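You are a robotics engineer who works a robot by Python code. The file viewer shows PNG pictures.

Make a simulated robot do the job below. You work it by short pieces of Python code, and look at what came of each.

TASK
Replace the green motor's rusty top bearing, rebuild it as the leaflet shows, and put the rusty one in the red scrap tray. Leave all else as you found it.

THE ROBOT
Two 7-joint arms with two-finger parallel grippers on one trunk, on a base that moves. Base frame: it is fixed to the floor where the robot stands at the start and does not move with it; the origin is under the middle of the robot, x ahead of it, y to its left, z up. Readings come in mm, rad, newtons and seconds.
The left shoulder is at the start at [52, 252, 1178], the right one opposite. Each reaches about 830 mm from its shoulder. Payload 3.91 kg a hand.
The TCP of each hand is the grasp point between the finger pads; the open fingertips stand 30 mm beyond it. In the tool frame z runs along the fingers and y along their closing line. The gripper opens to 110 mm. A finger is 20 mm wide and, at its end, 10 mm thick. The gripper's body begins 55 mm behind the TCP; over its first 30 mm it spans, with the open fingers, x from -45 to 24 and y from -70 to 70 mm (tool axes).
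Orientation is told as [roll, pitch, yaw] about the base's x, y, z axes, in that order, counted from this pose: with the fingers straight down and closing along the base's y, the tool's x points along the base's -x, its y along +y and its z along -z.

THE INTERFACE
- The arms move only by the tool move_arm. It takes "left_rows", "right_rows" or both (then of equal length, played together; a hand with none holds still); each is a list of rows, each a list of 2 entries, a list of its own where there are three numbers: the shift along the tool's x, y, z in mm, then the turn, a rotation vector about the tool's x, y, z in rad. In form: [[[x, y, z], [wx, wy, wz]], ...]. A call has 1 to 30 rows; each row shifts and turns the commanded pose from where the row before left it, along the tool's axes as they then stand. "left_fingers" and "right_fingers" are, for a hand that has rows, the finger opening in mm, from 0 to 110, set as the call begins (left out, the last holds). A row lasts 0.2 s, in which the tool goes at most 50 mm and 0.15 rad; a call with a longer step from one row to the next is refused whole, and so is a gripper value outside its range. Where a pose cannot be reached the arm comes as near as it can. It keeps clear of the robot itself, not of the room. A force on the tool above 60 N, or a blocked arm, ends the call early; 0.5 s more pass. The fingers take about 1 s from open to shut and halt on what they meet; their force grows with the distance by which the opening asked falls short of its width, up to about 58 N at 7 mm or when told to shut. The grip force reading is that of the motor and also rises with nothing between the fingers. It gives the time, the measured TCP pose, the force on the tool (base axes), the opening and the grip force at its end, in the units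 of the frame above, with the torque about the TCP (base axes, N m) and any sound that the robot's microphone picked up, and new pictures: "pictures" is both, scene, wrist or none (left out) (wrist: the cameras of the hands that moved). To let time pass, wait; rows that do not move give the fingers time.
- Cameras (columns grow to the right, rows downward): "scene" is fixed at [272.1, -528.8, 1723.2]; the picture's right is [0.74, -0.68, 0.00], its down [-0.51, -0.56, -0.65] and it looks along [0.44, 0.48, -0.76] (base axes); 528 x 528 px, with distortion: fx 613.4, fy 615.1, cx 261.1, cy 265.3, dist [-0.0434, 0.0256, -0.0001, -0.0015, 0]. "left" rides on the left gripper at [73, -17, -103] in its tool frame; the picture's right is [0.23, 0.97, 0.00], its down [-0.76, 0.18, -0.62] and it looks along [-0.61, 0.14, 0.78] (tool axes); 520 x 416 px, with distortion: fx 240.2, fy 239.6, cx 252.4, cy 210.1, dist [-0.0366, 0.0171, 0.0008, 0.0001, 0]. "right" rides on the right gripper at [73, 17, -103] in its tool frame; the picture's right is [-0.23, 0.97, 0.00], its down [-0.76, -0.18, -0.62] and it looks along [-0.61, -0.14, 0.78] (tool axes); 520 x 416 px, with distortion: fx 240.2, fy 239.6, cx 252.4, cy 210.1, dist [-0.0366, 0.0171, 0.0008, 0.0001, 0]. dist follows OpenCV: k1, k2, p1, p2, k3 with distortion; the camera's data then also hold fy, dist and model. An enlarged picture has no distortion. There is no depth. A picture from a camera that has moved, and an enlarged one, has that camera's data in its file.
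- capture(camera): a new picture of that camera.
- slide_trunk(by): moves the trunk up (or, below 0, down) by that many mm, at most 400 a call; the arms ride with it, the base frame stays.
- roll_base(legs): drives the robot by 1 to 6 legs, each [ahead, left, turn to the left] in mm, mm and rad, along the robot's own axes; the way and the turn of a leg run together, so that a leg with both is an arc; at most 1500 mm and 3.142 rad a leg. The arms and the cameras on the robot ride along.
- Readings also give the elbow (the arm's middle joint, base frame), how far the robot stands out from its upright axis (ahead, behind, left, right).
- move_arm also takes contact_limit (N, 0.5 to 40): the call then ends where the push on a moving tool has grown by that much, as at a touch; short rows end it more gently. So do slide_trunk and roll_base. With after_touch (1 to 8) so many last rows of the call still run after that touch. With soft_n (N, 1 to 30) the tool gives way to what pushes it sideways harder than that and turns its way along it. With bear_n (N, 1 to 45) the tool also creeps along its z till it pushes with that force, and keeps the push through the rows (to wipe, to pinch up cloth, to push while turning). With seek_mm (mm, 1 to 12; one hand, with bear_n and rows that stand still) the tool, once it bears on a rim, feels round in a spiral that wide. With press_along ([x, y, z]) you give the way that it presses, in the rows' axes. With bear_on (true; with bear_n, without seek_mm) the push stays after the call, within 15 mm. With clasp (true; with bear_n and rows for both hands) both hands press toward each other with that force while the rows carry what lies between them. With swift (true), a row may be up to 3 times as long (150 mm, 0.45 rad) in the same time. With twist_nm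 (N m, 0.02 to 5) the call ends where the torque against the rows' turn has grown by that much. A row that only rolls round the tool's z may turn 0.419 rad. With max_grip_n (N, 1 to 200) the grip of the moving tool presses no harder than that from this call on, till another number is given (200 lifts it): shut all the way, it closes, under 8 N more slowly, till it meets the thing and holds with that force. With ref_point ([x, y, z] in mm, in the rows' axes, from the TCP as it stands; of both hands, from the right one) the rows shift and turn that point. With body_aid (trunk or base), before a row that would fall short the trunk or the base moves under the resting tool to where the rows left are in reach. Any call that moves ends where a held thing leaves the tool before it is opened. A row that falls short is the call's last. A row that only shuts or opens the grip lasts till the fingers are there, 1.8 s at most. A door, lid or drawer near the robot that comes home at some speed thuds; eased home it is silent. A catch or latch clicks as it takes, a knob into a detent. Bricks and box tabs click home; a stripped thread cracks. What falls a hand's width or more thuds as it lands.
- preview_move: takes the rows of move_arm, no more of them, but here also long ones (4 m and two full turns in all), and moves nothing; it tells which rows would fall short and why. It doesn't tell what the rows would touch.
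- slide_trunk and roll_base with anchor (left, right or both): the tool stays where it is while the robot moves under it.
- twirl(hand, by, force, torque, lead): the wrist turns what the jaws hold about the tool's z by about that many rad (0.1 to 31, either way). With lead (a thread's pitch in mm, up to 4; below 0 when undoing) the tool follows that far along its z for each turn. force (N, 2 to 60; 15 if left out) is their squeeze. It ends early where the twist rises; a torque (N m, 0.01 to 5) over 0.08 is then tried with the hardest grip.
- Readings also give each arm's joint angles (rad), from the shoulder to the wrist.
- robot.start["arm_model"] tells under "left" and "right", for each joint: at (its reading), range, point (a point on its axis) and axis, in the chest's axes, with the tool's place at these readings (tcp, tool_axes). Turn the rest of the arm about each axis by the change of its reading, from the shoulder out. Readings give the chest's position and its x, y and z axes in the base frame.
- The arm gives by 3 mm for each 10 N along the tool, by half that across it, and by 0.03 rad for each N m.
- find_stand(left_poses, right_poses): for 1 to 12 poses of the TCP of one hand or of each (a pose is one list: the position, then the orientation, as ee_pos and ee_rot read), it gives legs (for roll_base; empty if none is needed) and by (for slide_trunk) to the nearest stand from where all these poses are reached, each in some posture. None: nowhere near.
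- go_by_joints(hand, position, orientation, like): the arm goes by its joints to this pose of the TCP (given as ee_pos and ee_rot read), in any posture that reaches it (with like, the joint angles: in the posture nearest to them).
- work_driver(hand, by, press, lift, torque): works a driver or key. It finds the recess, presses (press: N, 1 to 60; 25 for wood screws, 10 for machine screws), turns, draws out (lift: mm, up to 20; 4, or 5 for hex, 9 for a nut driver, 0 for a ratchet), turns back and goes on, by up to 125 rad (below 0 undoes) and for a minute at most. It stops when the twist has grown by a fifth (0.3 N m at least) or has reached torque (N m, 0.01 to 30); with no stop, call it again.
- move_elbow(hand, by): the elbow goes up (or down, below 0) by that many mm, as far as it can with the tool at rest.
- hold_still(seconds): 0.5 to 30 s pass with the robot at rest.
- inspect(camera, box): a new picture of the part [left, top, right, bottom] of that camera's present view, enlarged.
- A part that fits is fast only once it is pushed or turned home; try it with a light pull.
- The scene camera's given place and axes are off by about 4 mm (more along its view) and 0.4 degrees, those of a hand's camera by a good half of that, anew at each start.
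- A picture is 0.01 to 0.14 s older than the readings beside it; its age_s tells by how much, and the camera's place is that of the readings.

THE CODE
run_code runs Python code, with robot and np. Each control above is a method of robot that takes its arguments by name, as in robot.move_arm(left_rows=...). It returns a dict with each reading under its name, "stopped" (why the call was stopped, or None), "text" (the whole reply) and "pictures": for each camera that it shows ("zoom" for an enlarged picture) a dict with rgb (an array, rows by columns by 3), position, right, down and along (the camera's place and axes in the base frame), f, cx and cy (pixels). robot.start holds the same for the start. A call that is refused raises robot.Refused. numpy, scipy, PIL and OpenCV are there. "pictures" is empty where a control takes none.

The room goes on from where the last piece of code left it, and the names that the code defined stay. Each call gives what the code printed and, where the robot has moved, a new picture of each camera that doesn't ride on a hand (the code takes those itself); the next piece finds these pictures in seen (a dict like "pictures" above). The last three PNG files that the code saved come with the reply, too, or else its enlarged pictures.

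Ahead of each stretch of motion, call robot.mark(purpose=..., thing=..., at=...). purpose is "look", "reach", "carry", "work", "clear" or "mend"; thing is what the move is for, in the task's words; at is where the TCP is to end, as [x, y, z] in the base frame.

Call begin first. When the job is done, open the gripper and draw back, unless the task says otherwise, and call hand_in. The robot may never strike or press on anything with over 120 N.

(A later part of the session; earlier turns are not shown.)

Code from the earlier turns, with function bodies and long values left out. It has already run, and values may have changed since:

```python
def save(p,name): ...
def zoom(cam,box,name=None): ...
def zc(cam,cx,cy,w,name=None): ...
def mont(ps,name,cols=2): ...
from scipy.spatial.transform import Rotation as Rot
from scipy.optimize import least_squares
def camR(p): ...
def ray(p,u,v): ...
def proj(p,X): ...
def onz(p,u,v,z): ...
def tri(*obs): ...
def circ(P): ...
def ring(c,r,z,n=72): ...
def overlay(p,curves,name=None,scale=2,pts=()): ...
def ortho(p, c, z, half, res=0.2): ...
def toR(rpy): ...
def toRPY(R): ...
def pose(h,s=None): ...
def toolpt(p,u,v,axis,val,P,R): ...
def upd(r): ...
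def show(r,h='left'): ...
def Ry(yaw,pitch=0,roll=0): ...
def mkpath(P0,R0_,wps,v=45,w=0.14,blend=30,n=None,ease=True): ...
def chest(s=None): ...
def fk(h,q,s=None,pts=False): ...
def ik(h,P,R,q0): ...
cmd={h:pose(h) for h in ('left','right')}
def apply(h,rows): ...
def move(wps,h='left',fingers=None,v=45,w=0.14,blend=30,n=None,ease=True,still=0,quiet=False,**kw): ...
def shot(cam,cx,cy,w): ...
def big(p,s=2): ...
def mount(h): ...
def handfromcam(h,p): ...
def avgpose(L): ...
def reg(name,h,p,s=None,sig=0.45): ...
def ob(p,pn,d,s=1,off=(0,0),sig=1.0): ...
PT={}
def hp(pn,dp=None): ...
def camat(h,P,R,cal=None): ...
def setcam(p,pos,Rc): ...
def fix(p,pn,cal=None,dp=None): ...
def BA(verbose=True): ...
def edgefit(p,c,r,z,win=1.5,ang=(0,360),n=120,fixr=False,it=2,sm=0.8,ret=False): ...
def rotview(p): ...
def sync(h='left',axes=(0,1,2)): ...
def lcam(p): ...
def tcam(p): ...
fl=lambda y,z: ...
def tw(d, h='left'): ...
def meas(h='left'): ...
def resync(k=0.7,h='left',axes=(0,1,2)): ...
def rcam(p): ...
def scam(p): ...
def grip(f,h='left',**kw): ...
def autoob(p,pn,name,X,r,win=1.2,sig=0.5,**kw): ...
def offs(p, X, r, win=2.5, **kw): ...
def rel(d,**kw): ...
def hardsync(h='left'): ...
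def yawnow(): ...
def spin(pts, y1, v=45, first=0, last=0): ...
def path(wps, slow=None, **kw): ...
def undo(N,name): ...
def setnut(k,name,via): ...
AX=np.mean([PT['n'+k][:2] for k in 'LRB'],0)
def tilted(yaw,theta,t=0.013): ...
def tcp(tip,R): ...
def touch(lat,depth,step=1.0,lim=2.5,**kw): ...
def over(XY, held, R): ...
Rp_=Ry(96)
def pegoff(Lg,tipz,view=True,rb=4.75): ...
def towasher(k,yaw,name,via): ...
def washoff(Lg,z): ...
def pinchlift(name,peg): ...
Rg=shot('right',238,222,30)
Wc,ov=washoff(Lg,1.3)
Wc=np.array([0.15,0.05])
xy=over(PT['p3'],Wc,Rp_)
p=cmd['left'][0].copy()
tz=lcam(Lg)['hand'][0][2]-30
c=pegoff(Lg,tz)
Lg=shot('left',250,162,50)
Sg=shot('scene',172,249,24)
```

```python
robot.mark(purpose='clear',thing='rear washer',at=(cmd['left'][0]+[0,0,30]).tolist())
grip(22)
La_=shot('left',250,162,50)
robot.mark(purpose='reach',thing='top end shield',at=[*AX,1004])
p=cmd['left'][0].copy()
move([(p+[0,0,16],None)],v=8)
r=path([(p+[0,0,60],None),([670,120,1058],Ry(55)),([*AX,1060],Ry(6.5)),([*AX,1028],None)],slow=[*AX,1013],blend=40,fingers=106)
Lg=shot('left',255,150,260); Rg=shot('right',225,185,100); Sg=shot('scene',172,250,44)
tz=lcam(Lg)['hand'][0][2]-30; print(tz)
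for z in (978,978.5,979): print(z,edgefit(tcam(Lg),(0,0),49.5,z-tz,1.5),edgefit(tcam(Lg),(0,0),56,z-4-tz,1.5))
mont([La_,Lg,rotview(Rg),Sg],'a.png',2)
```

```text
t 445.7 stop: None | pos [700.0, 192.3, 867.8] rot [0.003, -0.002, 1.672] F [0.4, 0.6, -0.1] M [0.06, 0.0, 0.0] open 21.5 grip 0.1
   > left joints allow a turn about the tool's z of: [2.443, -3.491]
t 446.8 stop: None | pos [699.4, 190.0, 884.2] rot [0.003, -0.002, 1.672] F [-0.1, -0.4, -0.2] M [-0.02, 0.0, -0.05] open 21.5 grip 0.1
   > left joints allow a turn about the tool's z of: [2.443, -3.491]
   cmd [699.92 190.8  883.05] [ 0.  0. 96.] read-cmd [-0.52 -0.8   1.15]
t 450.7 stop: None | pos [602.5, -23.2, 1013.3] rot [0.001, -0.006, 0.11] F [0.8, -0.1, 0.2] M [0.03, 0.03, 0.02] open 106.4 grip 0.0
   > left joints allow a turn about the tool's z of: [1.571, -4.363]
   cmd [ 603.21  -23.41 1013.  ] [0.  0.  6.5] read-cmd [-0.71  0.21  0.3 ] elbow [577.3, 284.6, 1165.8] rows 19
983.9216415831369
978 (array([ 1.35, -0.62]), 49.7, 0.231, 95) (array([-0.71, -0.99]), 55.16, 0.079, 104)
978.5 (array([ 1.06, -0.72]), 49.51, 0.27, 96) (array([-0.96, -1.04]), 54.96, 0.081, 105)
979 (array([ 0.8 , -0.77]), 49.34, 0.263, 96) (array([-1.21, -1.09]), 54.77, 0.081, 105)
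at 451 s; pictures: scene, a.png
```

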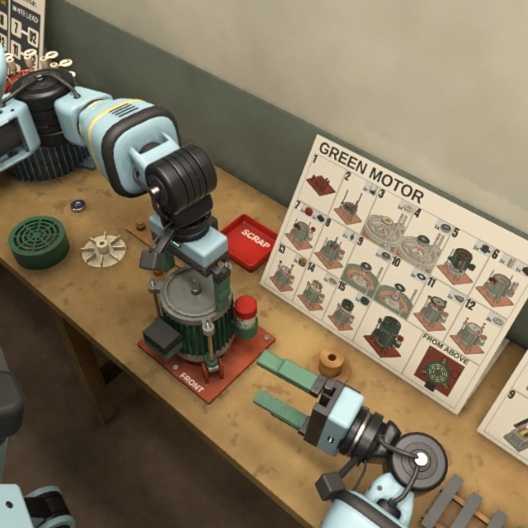

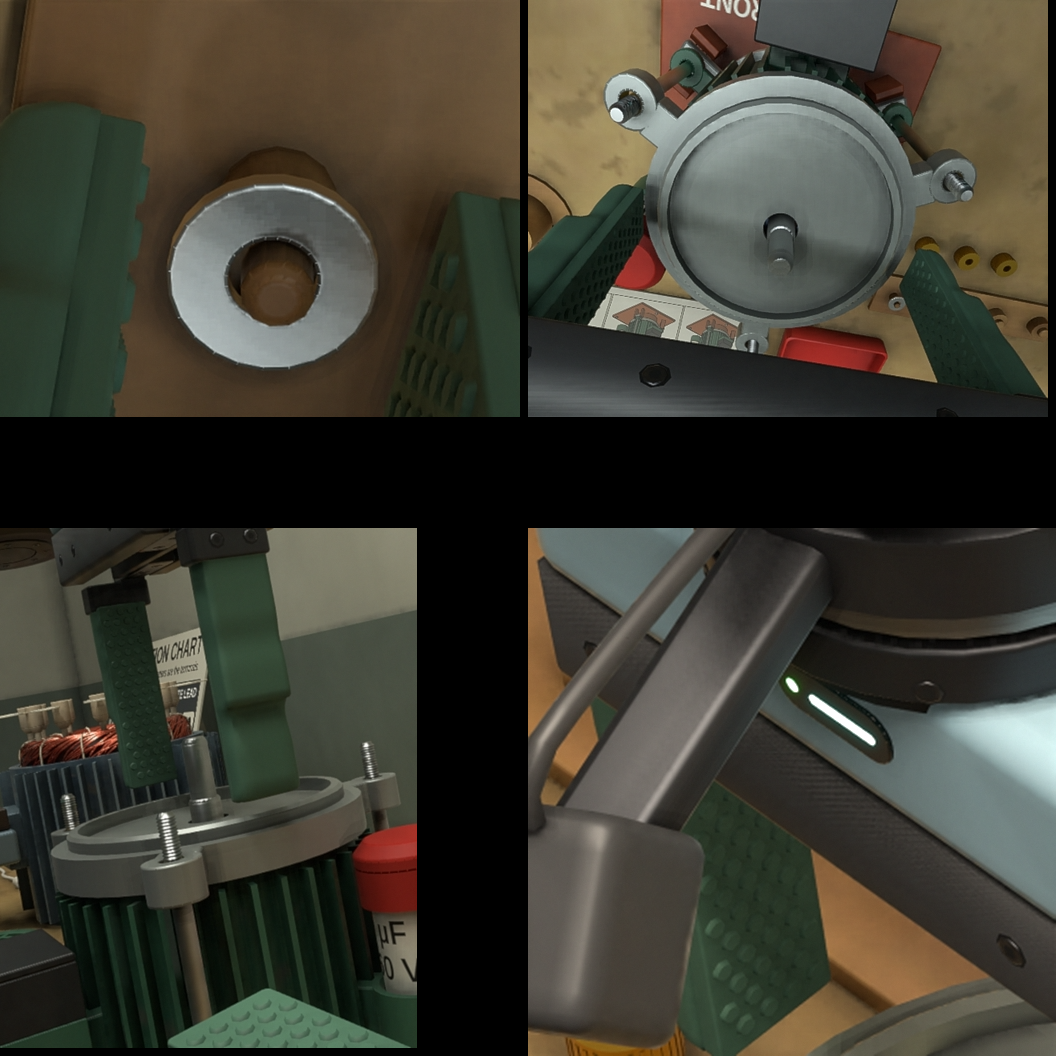

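```python
Lsh0=Lg
r=touch((-0.2,-0.5),13,step=1.5,lim=3)
Lg=shot('left',255,150,260); tz=lcam(Lg)['hand'][0][2]-30; print(tz,edgefit(tcam(Lg),(0,0),55.5,0,1.5))
if r['stopped'] and tz<975.6:
    r=rel((0,0,-0.4),n=1,fingers=0,max_grip_n=45,still=3)
Lsh1=shot('left',255,150,280); Rg=shot('right',222,190,70); print(edgefit(tcam(Lsh1),(0,0),55.5,0,1.5))
mont([Lsh1,rotview(Rg)],'a.png',2)
```

```text
t 452.9 stop: stopped in row 9 (left hand): the force on the tool changed by as much as was asked; the commanded pose now lies on the row's line, as far along as the tool got | pos [603.5, -23.1, 1004.5] rot [0.001, -0.006, 0.11] F [-0.1, -0.2, 0.8] M [0.03, 0.03, 0.02] open 106.4 grip 0.1
   > left joints allow a turn about the tool's z of: [1.396, -4.363]
   > stopped in row 9 (left hand): the force on the tool changed by as much as was asked; the commanded pose now lies on the row's line, as far along as the tool got
   cmd [ 603.07  -23.92 1000.  ] [0.  0.  6.5] read-cmd [0.43 0.82 4.5 ]
   resync [ 603.29  -23.59 1005.04] -> [ 603.07  -23.92 1005.04]
975.0418329240844 (array([-0.47,  0.09]), 55.41, 0.083, 99)
t 454.1 stop: None | pos [603.5, -23.0, 1004.6] rot [0.003, -0.004, 0.11] F [-1.1, -0.3, 0.0] M [-0.02, -0.06, 0.01] open 99.3 grip 38.6
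   > left joints allow a turn about the tool's z of: [1.396, -4.363]
   cmd [ 603.07  -23.92 1004.64] [0.  0.  6.5] read-cmd [ 0.43  0.92 -0.04]
(array([-0.47, -0.18]), 55.41, 0.084, 104)
at 454 s; pictures: scene, a.png
```

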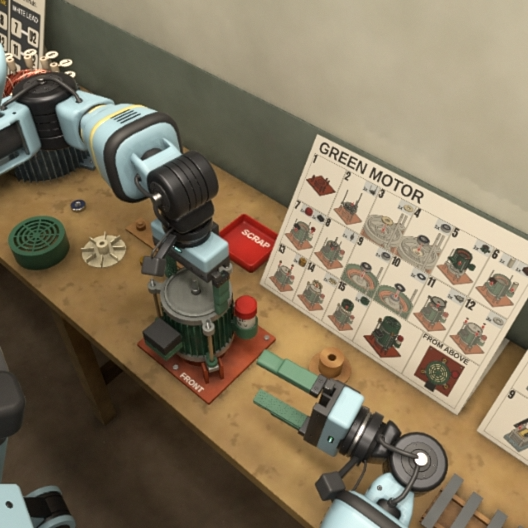

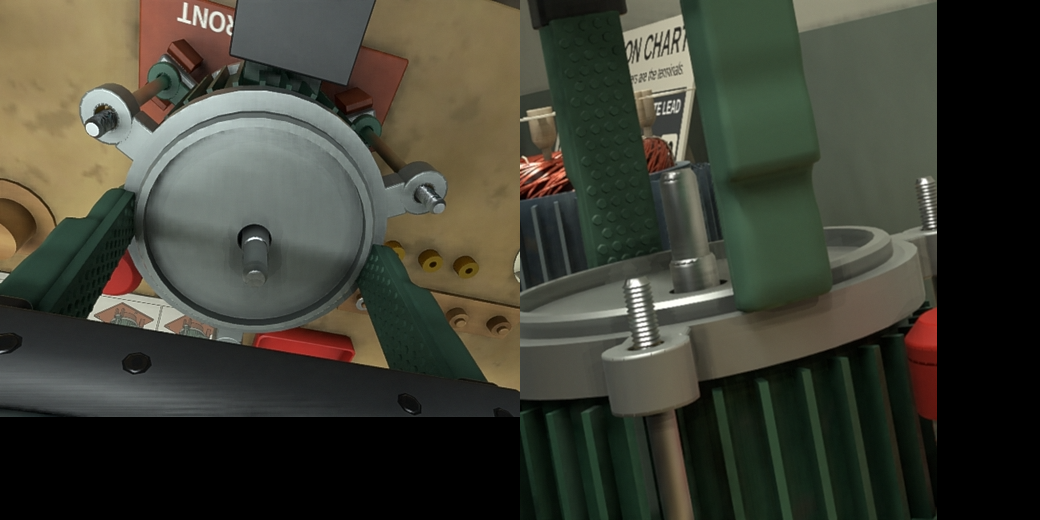

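```python
SH_ON=cmd['left'][0].copy(); SH_R=cmd['left'][1].copy(); SH_meas=meas()
robot.mark(purpose='work',thing='top end shield',at=(SH_ON+[0,0,58]).tolist())
r=move([(SH_ON+[0,0,20],None)],v=2.5,contact_limit=25,ease=False)
Lg=shot('left',255,150,280); Rg=shot('right',222,190,90)
print(edgefit(tcam(Lg),(0,0),55.5,0,1.5))
mont([Lg,rotview(Rg)],'a.png',2)
```

```text
t 456.2 stop: None | pos [602.6, -23.0, 1022.6] rot [0.004, -0.002, 0.11] F [0.2, -0.7, -1.8] M [-0.02, 0.0, 0.0] open 99.3 grip 38.7
   > left joints allow a turn about the tool's z of: [1.571, -4.363]
   cmd [ 603.07  -23.92 1024.64] [0.  0.  6.5] read-cmd [-0.47  0.92 -2.04]
(array([-0.46, -0.17]), 55.41, 0.063, 104)
at 456 s; pictures: scene, a.png
```

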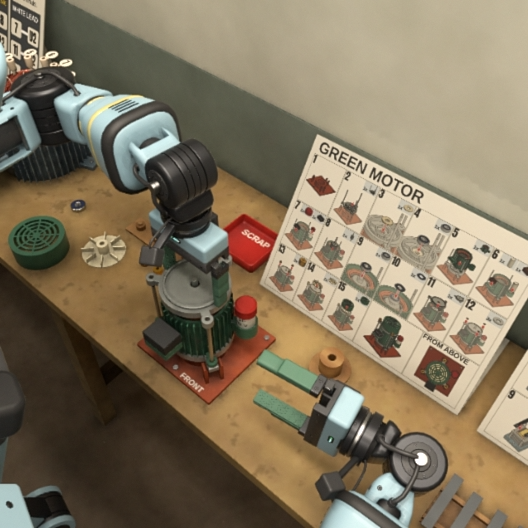

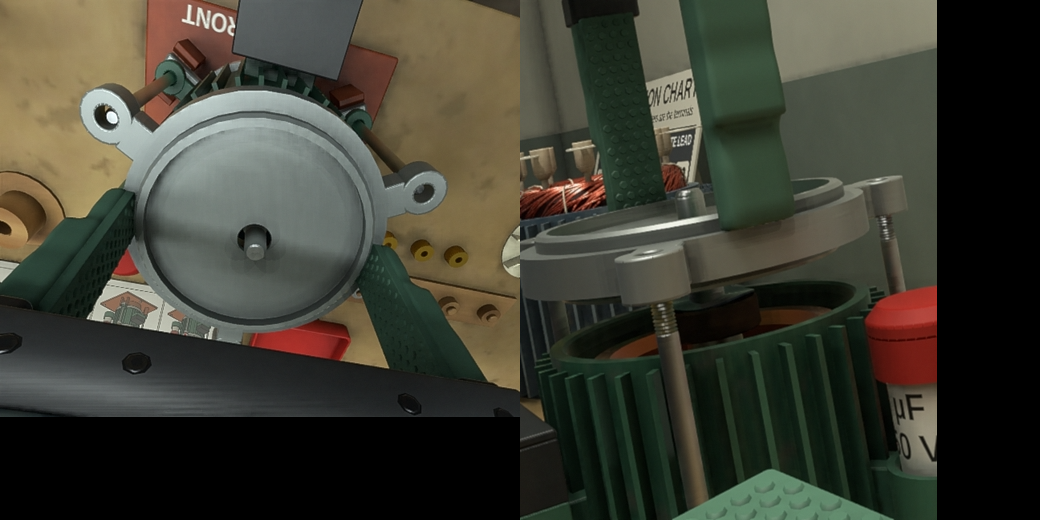

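```python
r=move([(SH_ON+[0,0,58],None)],v=5,contact_limit=10)
Lg=shot('left',255,150,280); Rg=shot('right',238,190,110); Rg2=shot('right',215,192,50)
Lsh2=Lg
mont([Lg,rotview(Rg),rotview(Rg2)],'a.png',3)
```

```text
t 458.6 stop: None | pos [604.2, -23.6, 1061.9] rot [0.004, -0.002, 0.11] F [-0.4, 0.8, -2.1] M [0.0, -0.01, 0.02] open 99.3 grip 38.4
   > left joints allow a turn about the tool's z of: [1.571, -4.887]
   cmd [ 603.07  -23.92 1062.64] [0.  0.  6.5] read-cmd [ 1.13  0.32 -0.74]
at 459 s; pictures: scene, a.png
```

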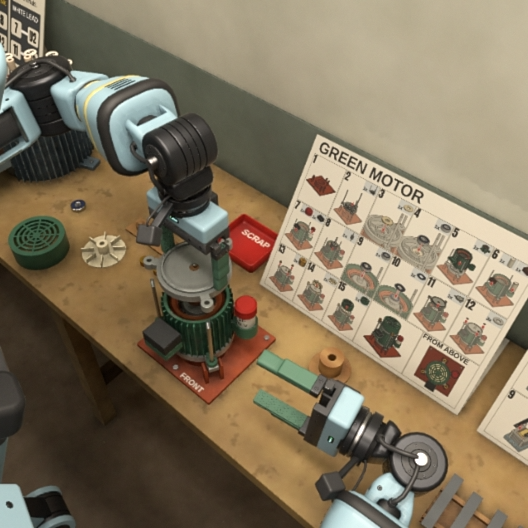

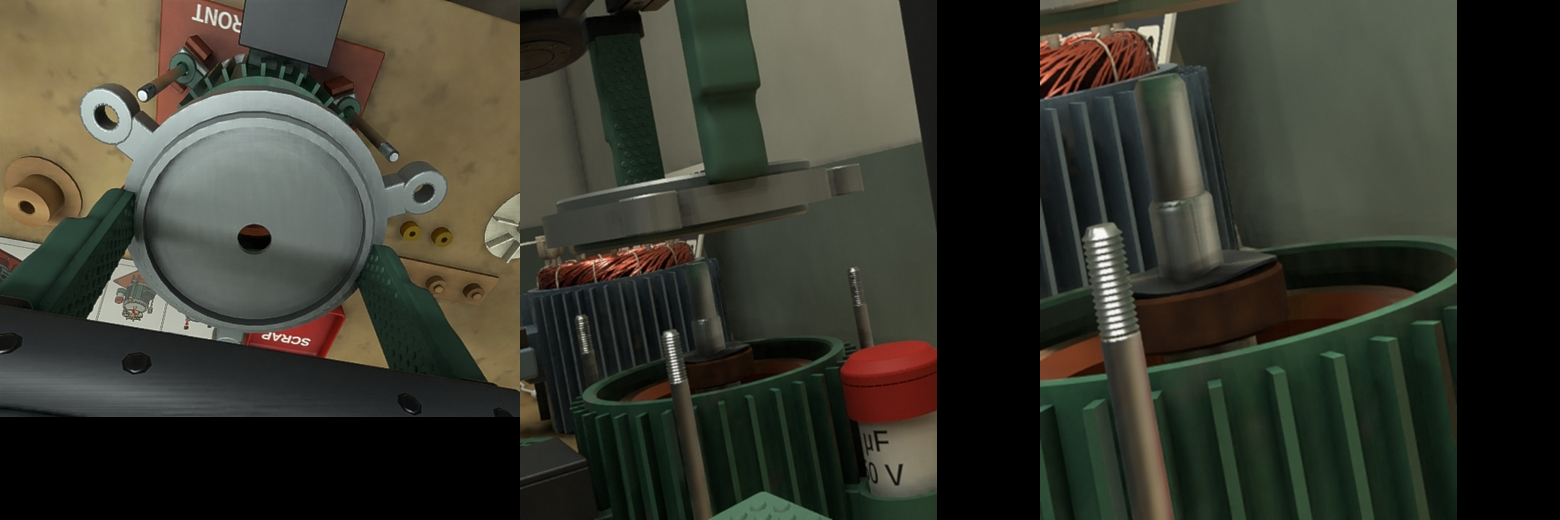

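```python
robot.mark(purpose='carry',thing='top end shield',at=[535,178,865])
r=path([([560,175,1055],None),([535,180,960],None),([535,180,879],None)],blend=50,v=35)
r=move([([535,180,856],None)],v=2.5,ease=False,contact_limit=4); sync(axes=(2,)); resync(1.0); SH_OFF=cmd['left'][0].copy()
Lg=shot('left',255,150,280); Sb=shot('scene',197,303,44); Sb2=shot('scene',197,305,100); Rb=shot('right',210,191,36)
Lsh3=Lg
mont([Lg,Sb2,Sb,rotview(Rb)],'a.png',2)
```

```text
t 461.6 stop: None | pos [536.2, 180.2, 879.3] rot [0.004, -0.003, 0.11] F [0.4, -0.1, -2.2] M [0.01, 0.02, 0.02] open 99.3 grip 38.8
   > left joints allow a turn about the tool's z of: [1.396, -4.712]
   cmd [535. 180. 879.] [0.  0.  6.5] read-cmd [1.2 0.2 0.3] elbow [455.6, 475.6, 1116.0] rows 13
t 463.6 stop: stopped in row 8 (left hand): the force on the tool changed by as much as was asked; the commanded pose now lies on the row's line, as far along as the tool got | pos [535.4, 181.4, 866.6] rot [0.004, -0.002, 0.11] F [0.2, -0.3, -0.9] M [0.0, -0.01, 0.0] open 99.3 grip 38.3
   > left joints allow a turn about the tool's z of: [1.396, -4.712]
   > stopped in row 8 (left hand): the force on the tool changed by as much as was asked; the commanded pose now lies on the row's line, as far along as the tool got
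   cmd [535. 180. 856.] [0.  0.  6.5] read-cmd [ 0.4  1.4 10.6]
   resync [535.45 180.43 866.53] -> [535.45 180.43 866.53]
at 464 s; pictures: scene, a.png
```

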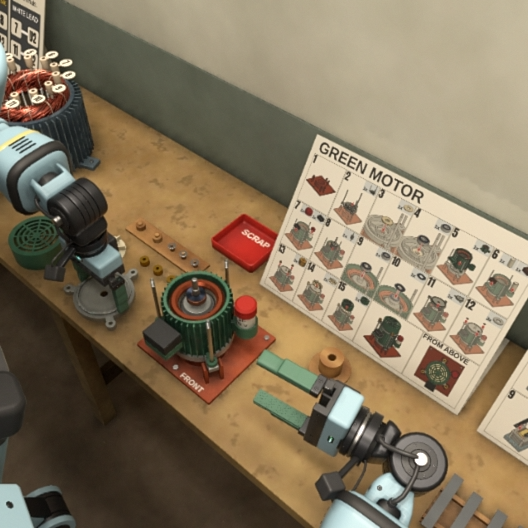

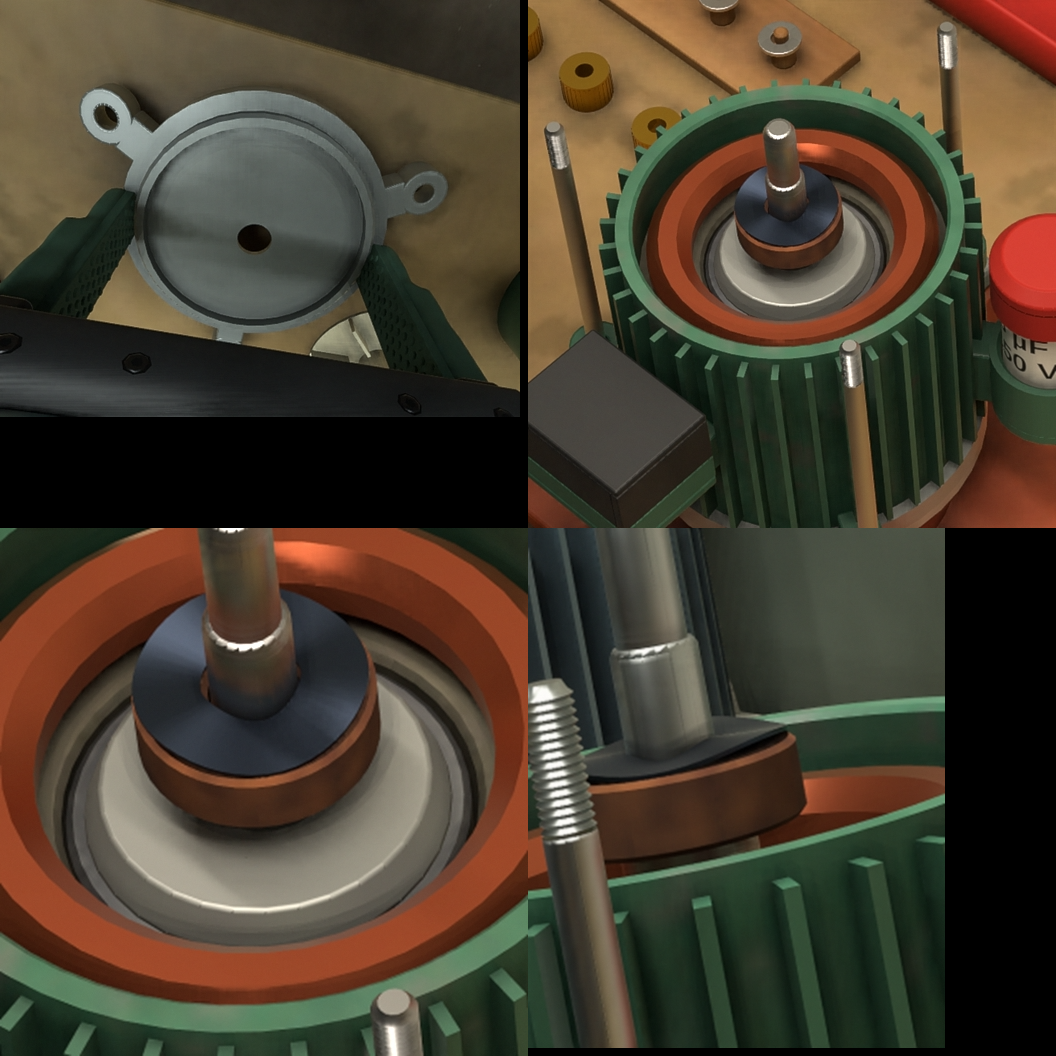

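```python
Rb1=shot('right',213,188,20); Rb2=shot('right',216,200,20); Sb3=shot('scene',197,296,26)
# re-anchor the side camera on the rod tips and shaft top seen by the scene camera
Sq=scam(Sb2); Rw_=shot('right',222,186,90)
save(big(rotview(Rw_)),'a.png'); mont([rotview(Rb1),rotview(Rb2),Sb3],'b.png',3)
for n,uv in (('L',(554,128)),('R',(849,346)),('B',(946,28))): print(n,onz(Sq,uv[0]-528,uv[1],987))
print('shaft',onz(Sq,778-528,129,1002),onz(Sq,778-528,129,1003))
q=scam(Sb)
for z in (968,969,970,971): print(z,edgefit(q,AX,14.5,z,1.2,ang=(-20,150)))
```

```text
L [561.59  32.83 987.  ]
R [575.67 -87.15 987.  ]
B [672.28 -15.1  987.  ]
shaft [ 603.16  -22.66 1002.  ] [ 602.7   -23.36 1003.  ]
968 (array([603.7, -23. ]), 14.18, 0.289, 99)
969 (array([602.13, -23.4 ]), 15.24, 0.092, 93)
970 (array([601.74, -23.95]), 15.14, 0.09, 93)
971 (array([602.42, -26.11]), 16.92, 0.076, 89)
at 464 s; pictures: a.png, b.png
```

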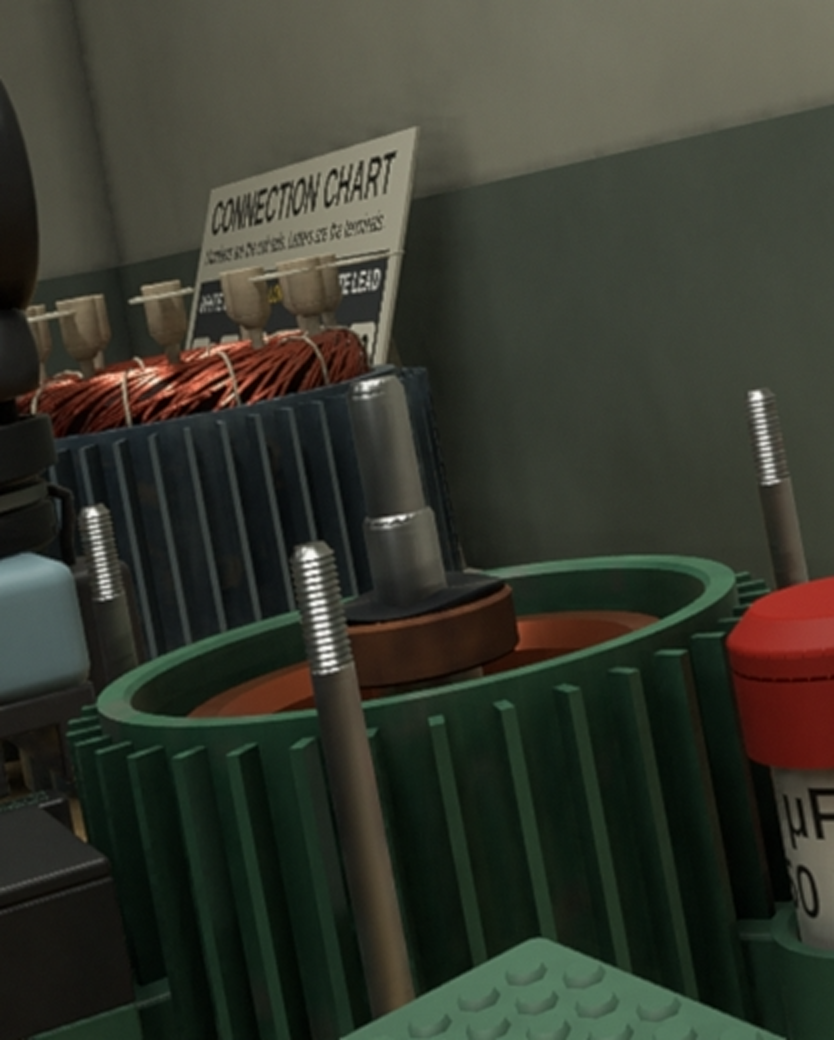

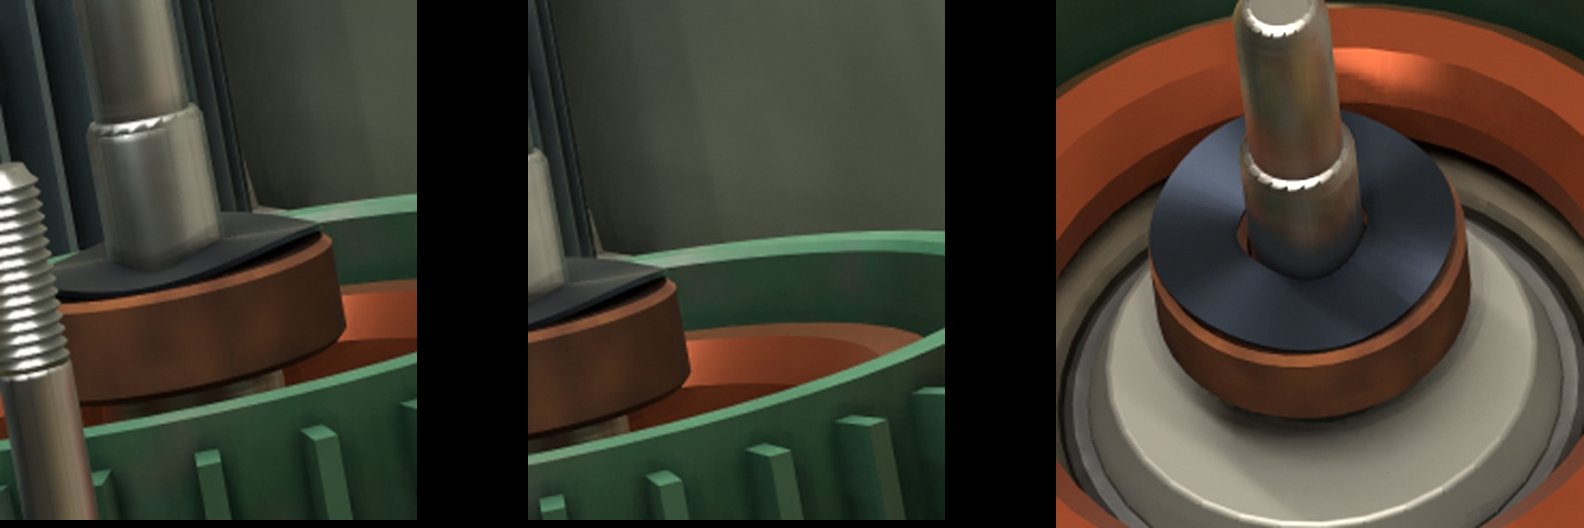

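```python
def unrot(u,v,s=1): return 519-((v+0.5)/s-0.5),(u+0.5)/s-0.5
RT={k:np.array([*PT['n'+k][:2],987.]) for k in 'LRB'}; RT['S']=np.array([*AX,1002.6])
RC=[None,None]
def anchor(p,d,s=1):
    q0=rcam(p); pos0=q0['position']; Rc0=camR(q0)
    def f(x):
        q=setcam(p,pos0+x[:3],Rc0@Rot.from_rotvec(x[3:]).as_matrix())
        return np.r_[np.ravel([proj(q,RT[k])[0]-unrot(*uv,s) for k,uv in d.items()])/0.7,x[:3]/1.5,x[3:]/0.004]
    so=least_squares(f,np.zeros(6)); print('anchor',so.x[:3],so.x[3:]*1000,so.fun[:2*len(d)]); RC[:]=[pos0+so.x[:3],Rc0@Rot.from_rotvec(so.x[3:]).as_matrix()]
def rc(p): return setcam(p,*RC)
anchor(Rw_,dict(L=(93,508),R=(312,545),B=(759,392),S=(375,381)),2)
cur=[ring(AX,15,967.6),ring(AX,15,959.8),ring(AX,14.5,968.3),ring(AX,14.5,970),ring(AX,6,982)]
mont([rotview(overlay(rc(Rb1),cur)),overlay(scam(Sb3),cur)],'a.png')
```

```text
anchor [-2.23  0.62 -1.08] [ 0.32 -0.09  3.66] [ 0.23  0.58 -0.47 -1.23  0.39 -0.14 -0.13  0.92]
at 464 s; pictures: none, as the robot has not moved
```

View /workdir/runs/start0/a.png

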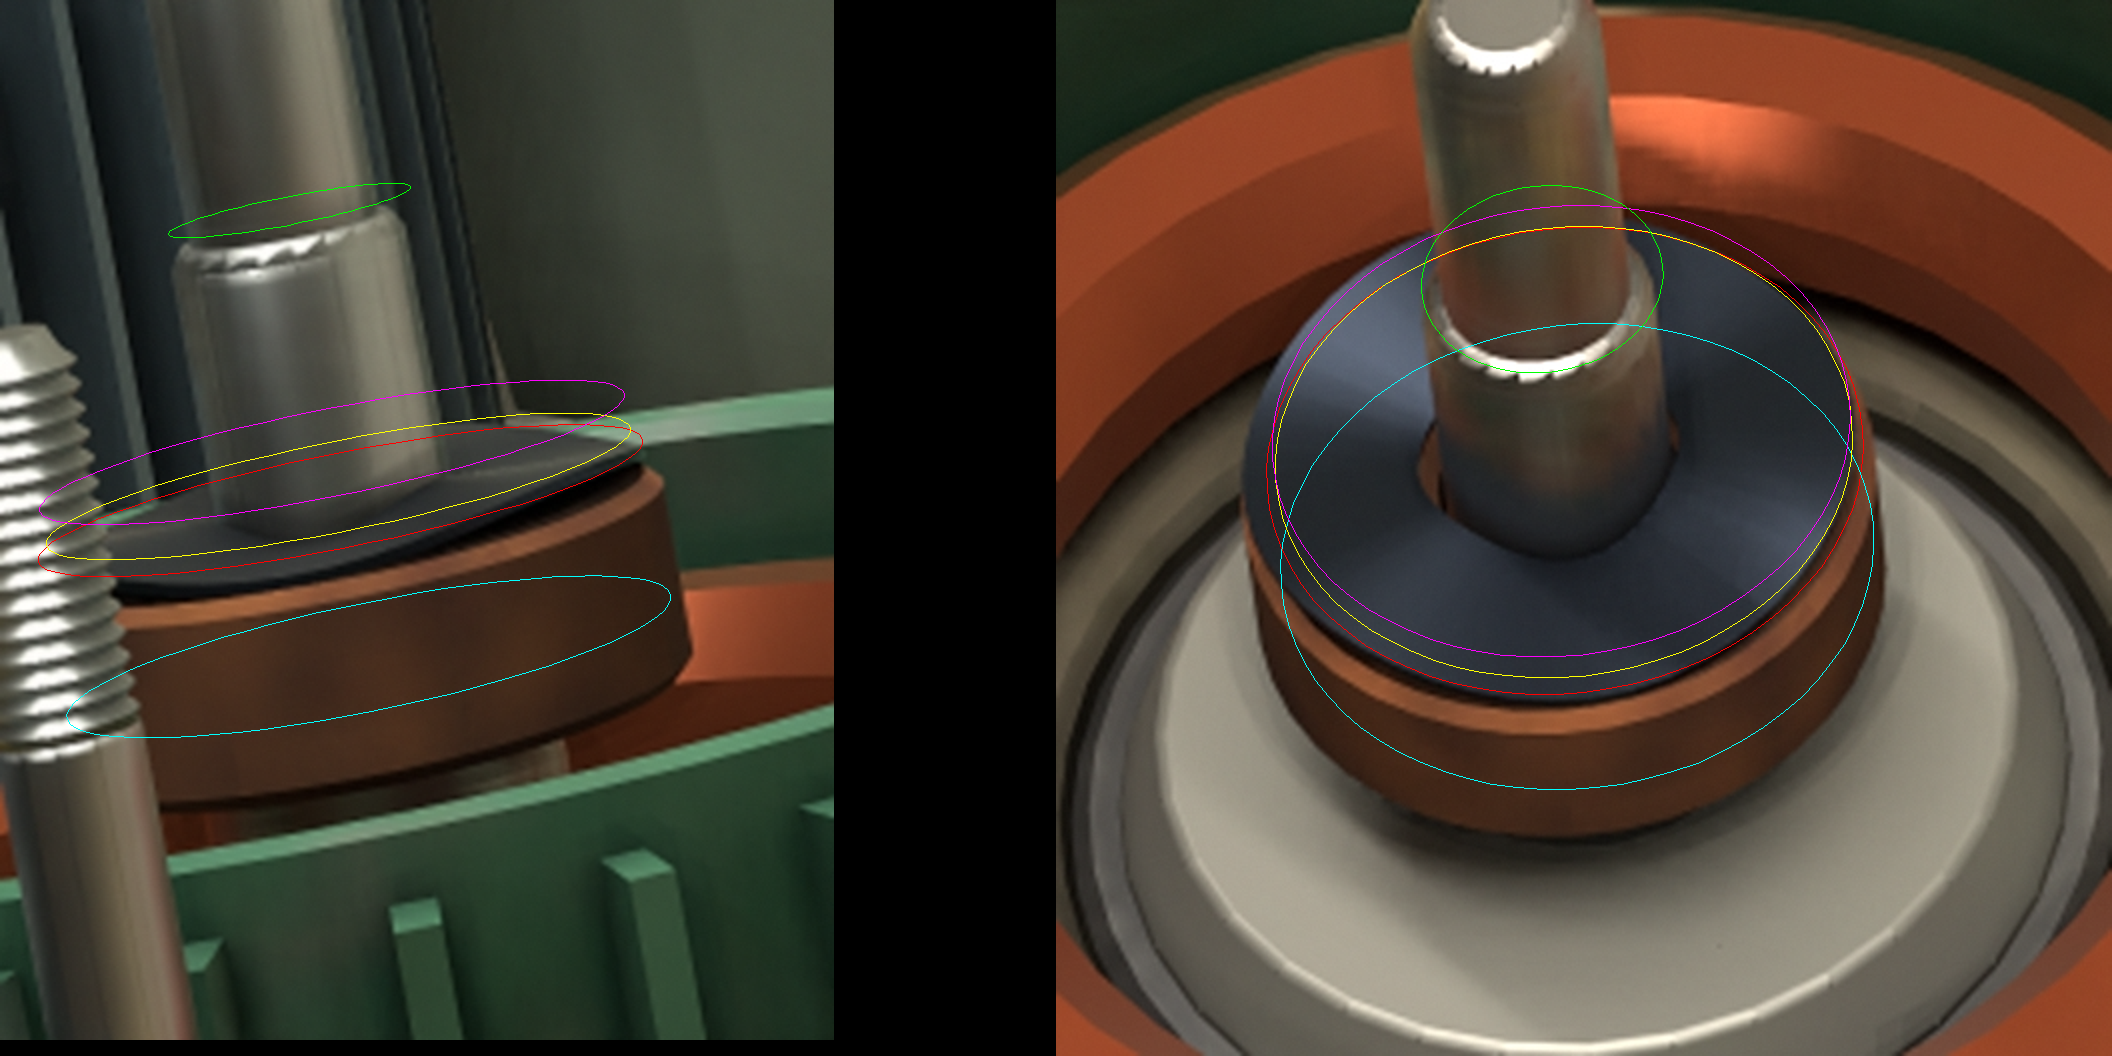

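```python
robot.mark(purpose='clear',thing='top end shield',at=(SH_OFF+[0,0,30]).tolist())
grip(107)
p=cmd['left'][0].copy()
move([(p+[0,0,14],None)],v=8)
robot.mark(purpose='reach',thing='wave washer',at=[*AX,996])
r=path([(p+[0,0,70],None),([555,140,1058],Ry(50)),([*AX,1062],Ry(96)),([*AX,1018],None)],slow=[*AX,1000.5],blend=40,fingers=38)
Lg=shot('left',250,160,90); Rg=shot('right',212,192,44); Rw_=shot('right',222,186,90)
print(lcam(Lg)['hand'][0],np.degrees(toRPY(lcam(Lg)['hand'][1])))
mont([Lg,rotview(Rg)],'a.png'); save(big(rotview(Rw_)),'b.png')
```

```text
t 464.2 stop: None | pos [535.9, 180.4, 866.9] rot [0.004, -0.002, 0.11] F [0.1, -0.4, -0.4] M [-0.02, 0.0, -0.02] open 107.4 grip 0.0
   > left joints allow a turn about the tool's z of: [1.396, -4.712]
t 465.3 stop: None | pos [533.7, 181.4, 879.9] rot [0.004, -0.002, 0.11] F [0.2, 0.1, -0.8] M [-0.03, -0.02, 0.01] open 107.4 grip 0.0
   > left joints allow a turn about the tool's z of: [1.396, -4.712]
   cmd [535.45 180.43 880.53] [0.  0.  6.5] read-cmd [-1.75  0.97 -0.63]
t 469.6 stop: None | pos [603.4, -21.2, 999.6] rot [-0.001, -0.003, 1.675] F [-1.3, -0.2, -0.5] M [-0.01, 0.02, -0.02] open 37.7 grip 0.0
   > left joints allow a turn about the tool's z of: [2.967, -2.793]
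   cmd [ 603.21  -23.41 1000.5 ] [ 0.  0. 96.] read-cmd [ 0.19  2.21 -0.9 ] elbow [578.2, 281.9, 1159.4] rows 21
[603.93 -22.51 998.91] [-0.01 -0.17 96.03]
at 470 s; pictures: scene, a.png, b.png
```

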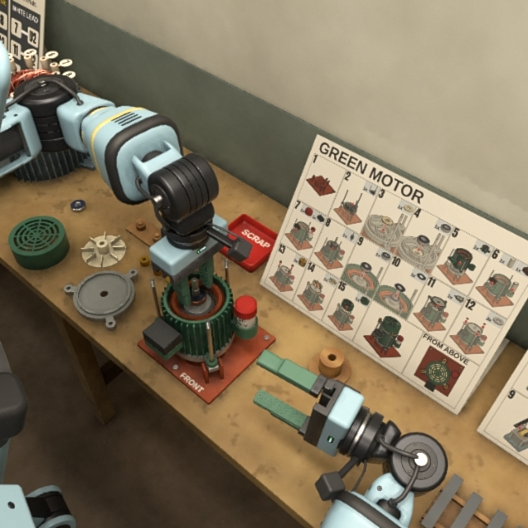

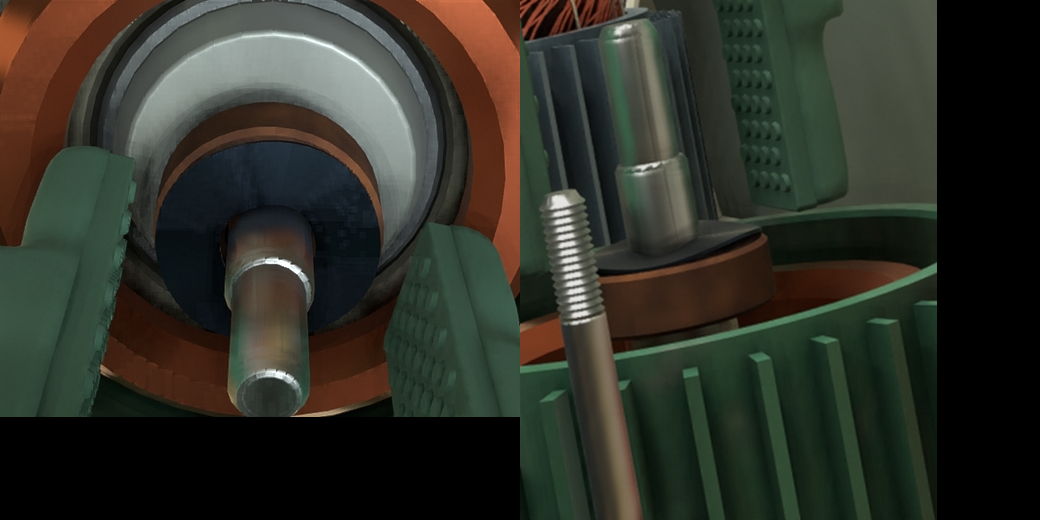

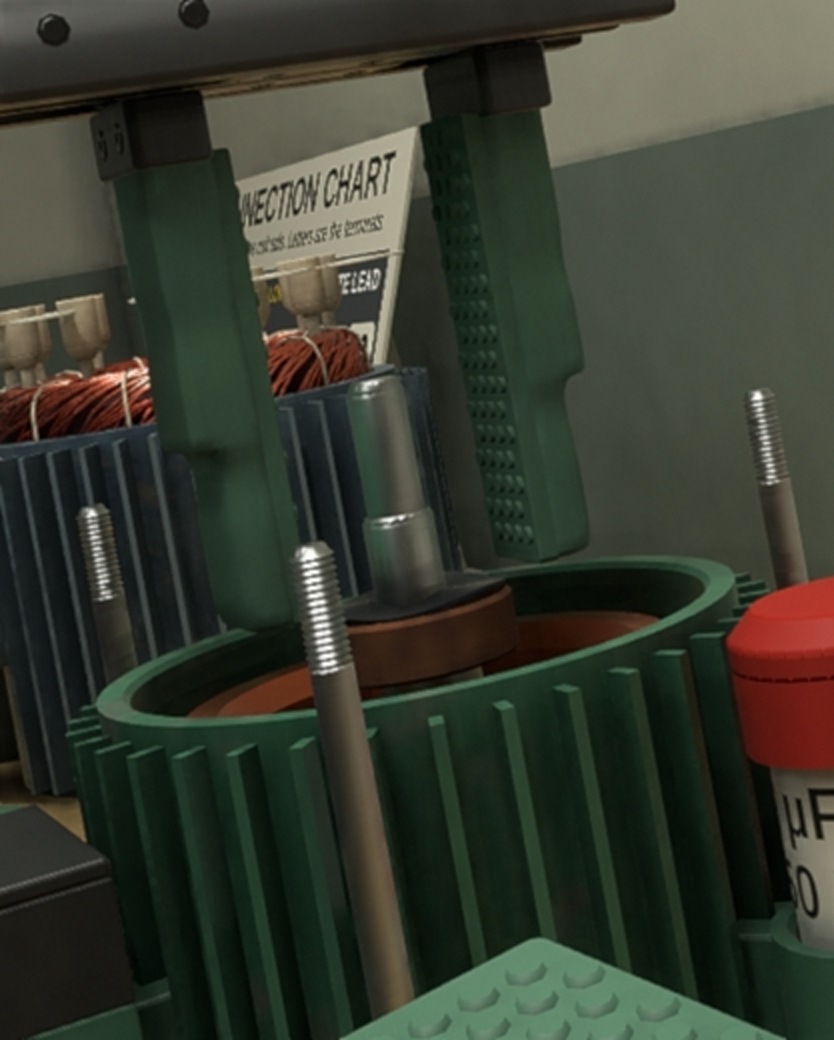

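```python
def sideov(Rg,tipz,cxy,half,extra=(),scale=2,yaw=96):
    e=np.array([np.cos(np.radians(yaw)),np.sin(np.radians(yaw))]); n=np.array([-e[1],e[0]])
    cur=[ring(AX,16,965.5),ring(AX,16,957.1)]+[np.array([[*(cxy+s*half*n-9.7*e),tipz],[*(cxy+s*half*n+9.7*e),tipz]]) for s in (1,-1)]+list(extra)
    return rotview(overlay(rc(Rg),cur,scale=scale))
def shaftoff(Lg,tipz):
    t=tcam(Lg); a=edgefit(t,(0,0),16,957.1-tipz,2.0,ang=(130,240),fixr=True,it=3); print('bearing foot',a); return a[0]
c=shaftoff(Lg,969.5); Rg=shot('right',214,203,26)
cxy=AX-tw(c)[:2]
mont([sideov(Rg,969.5,cxy,37.7/2+0.55),overlay(tcam(Lg),[ring(c,16,957.1-969.5),ring(c,16,965.5-969.5),ring(c,15.5,967.2-969.5),ring(c,4,1002.6-969.5)])],'a.png')
```

```text
bearing foot (array([-0.81,  0.18]), 16.0, 0.001, 120)
at 470 s; pictures: none, as the robot has not moved
```

View /workdir/runs/start0/a.png

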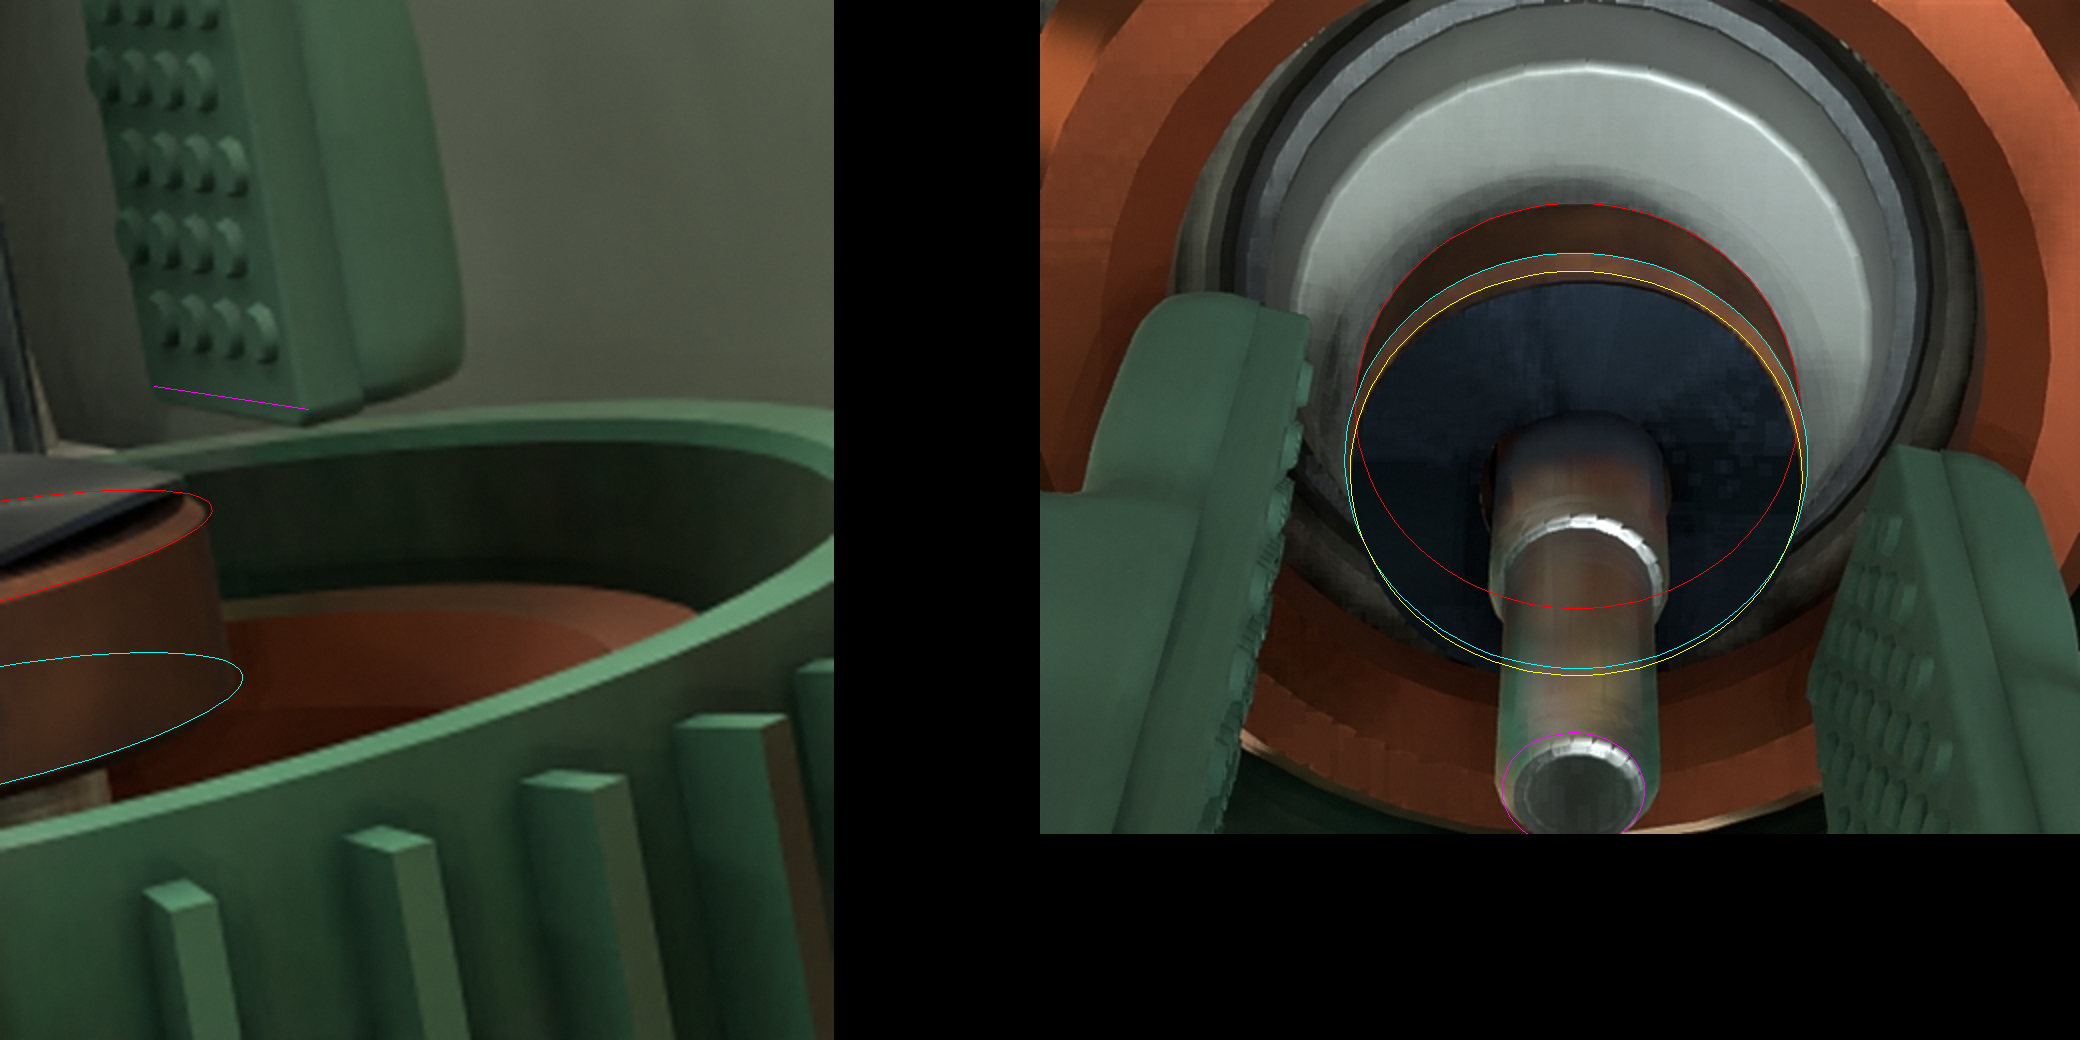

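```python
r=rel((-0.6,0.1,-2.3),n=2,still=1)
Lg=shot('left',250,160,90); c=shaftoff(Lg,966.3); Rg=shot('right',213,199,20); cxy=AX-tw(c)[:2]
save(sideov(Rg,966.3,cxy,37.7/2+0.55),'a.png')
```

```text
t 470.3 stop: None | pos [603.4, -22.8, 995.8] rot [-0.001, -0.003, 1.675] F [0.3, -0.5, -0.3] M [0.02, 0.03, -0.03] open 37.7 grip 0.1
   > left joints allow a turn about the tool's z of: [2.967, -2.793]
   cmd [603.17 -24.01 998.2 ] [ 0.  0. 96.] read-cmd [ 0.23  1.21 -2.4 ]
bearing foot (array([-0.33, -0.55]), 16.0, 0.005, 120)
at 470 s; pictures: scene, a.png
```

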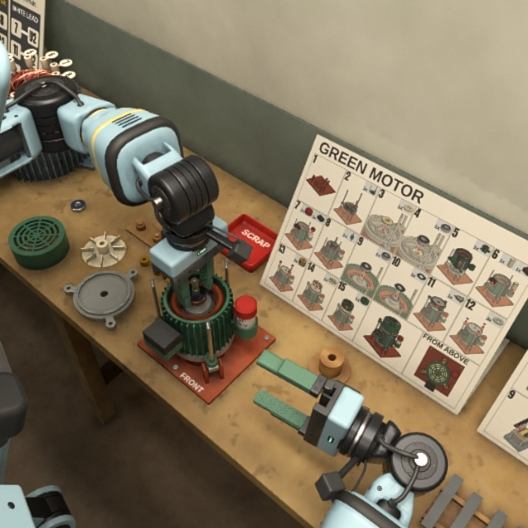

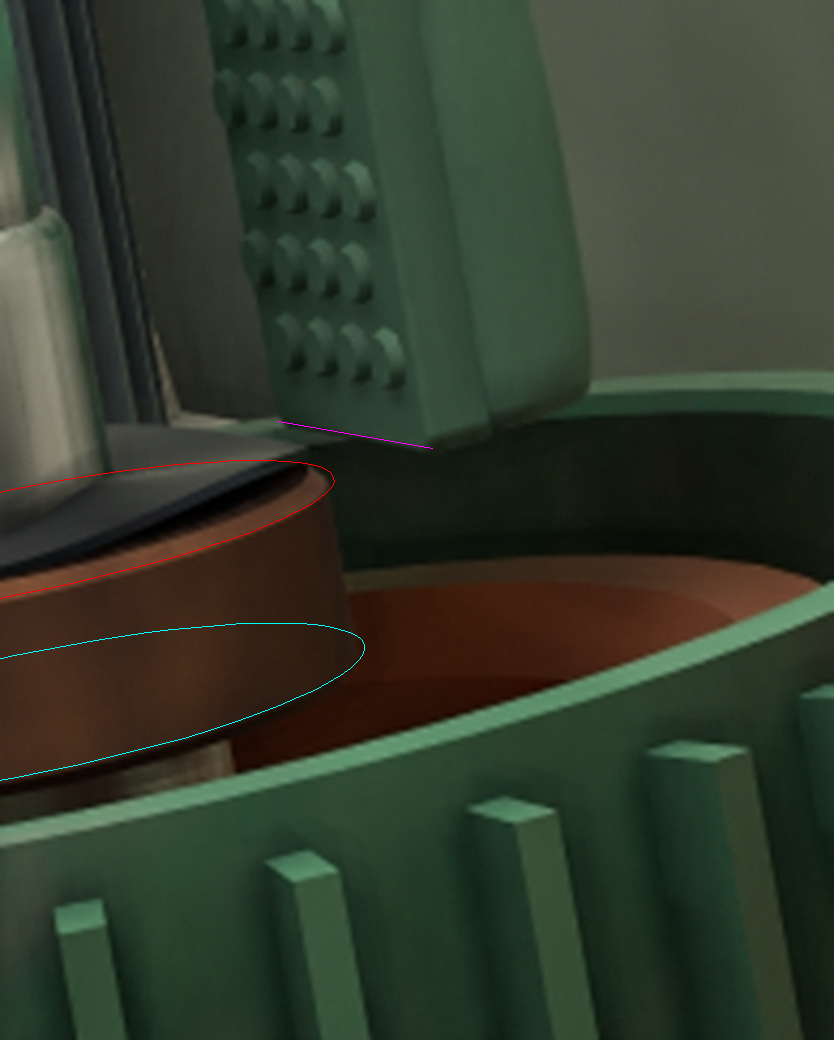

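```python
r=rel((0,0,0),n=1,fingers=0,max_grip_n=7,still=4); print(r.get('left_mean force'))
Lg=shot('left',250,160,90); Rg=shot('right',213,197,20); c=shaftoff(Lg,966.3)
mont([big(Lg),sideov(Rg,966.3,AX-tw(c)[:2],r['left_opening']/2+0.55)],'a.png')
```

```text
t 472.1 stop: None | pos [604.2, -21.8, 996.9] rot [-0.001, -0.003, 1.675] F [-0.1, 0.6, 0.2] M [0.02, 0.0, -0.02] open 30.8 grip 7.2
   > left joints allow a turn about the tool's z of: [2.967, -2.793]
   cmd [603.17 -24.01 998.2 ] [ 0.  0. 96.] read-cmd [ 1.03  2.21 -1.3 ]
[-0.13, 0.18, 0.19]
bearing foot (array([0.17, 0.05]), 16.0, 0.003, 120)
at 472 s; pictures: scene
```

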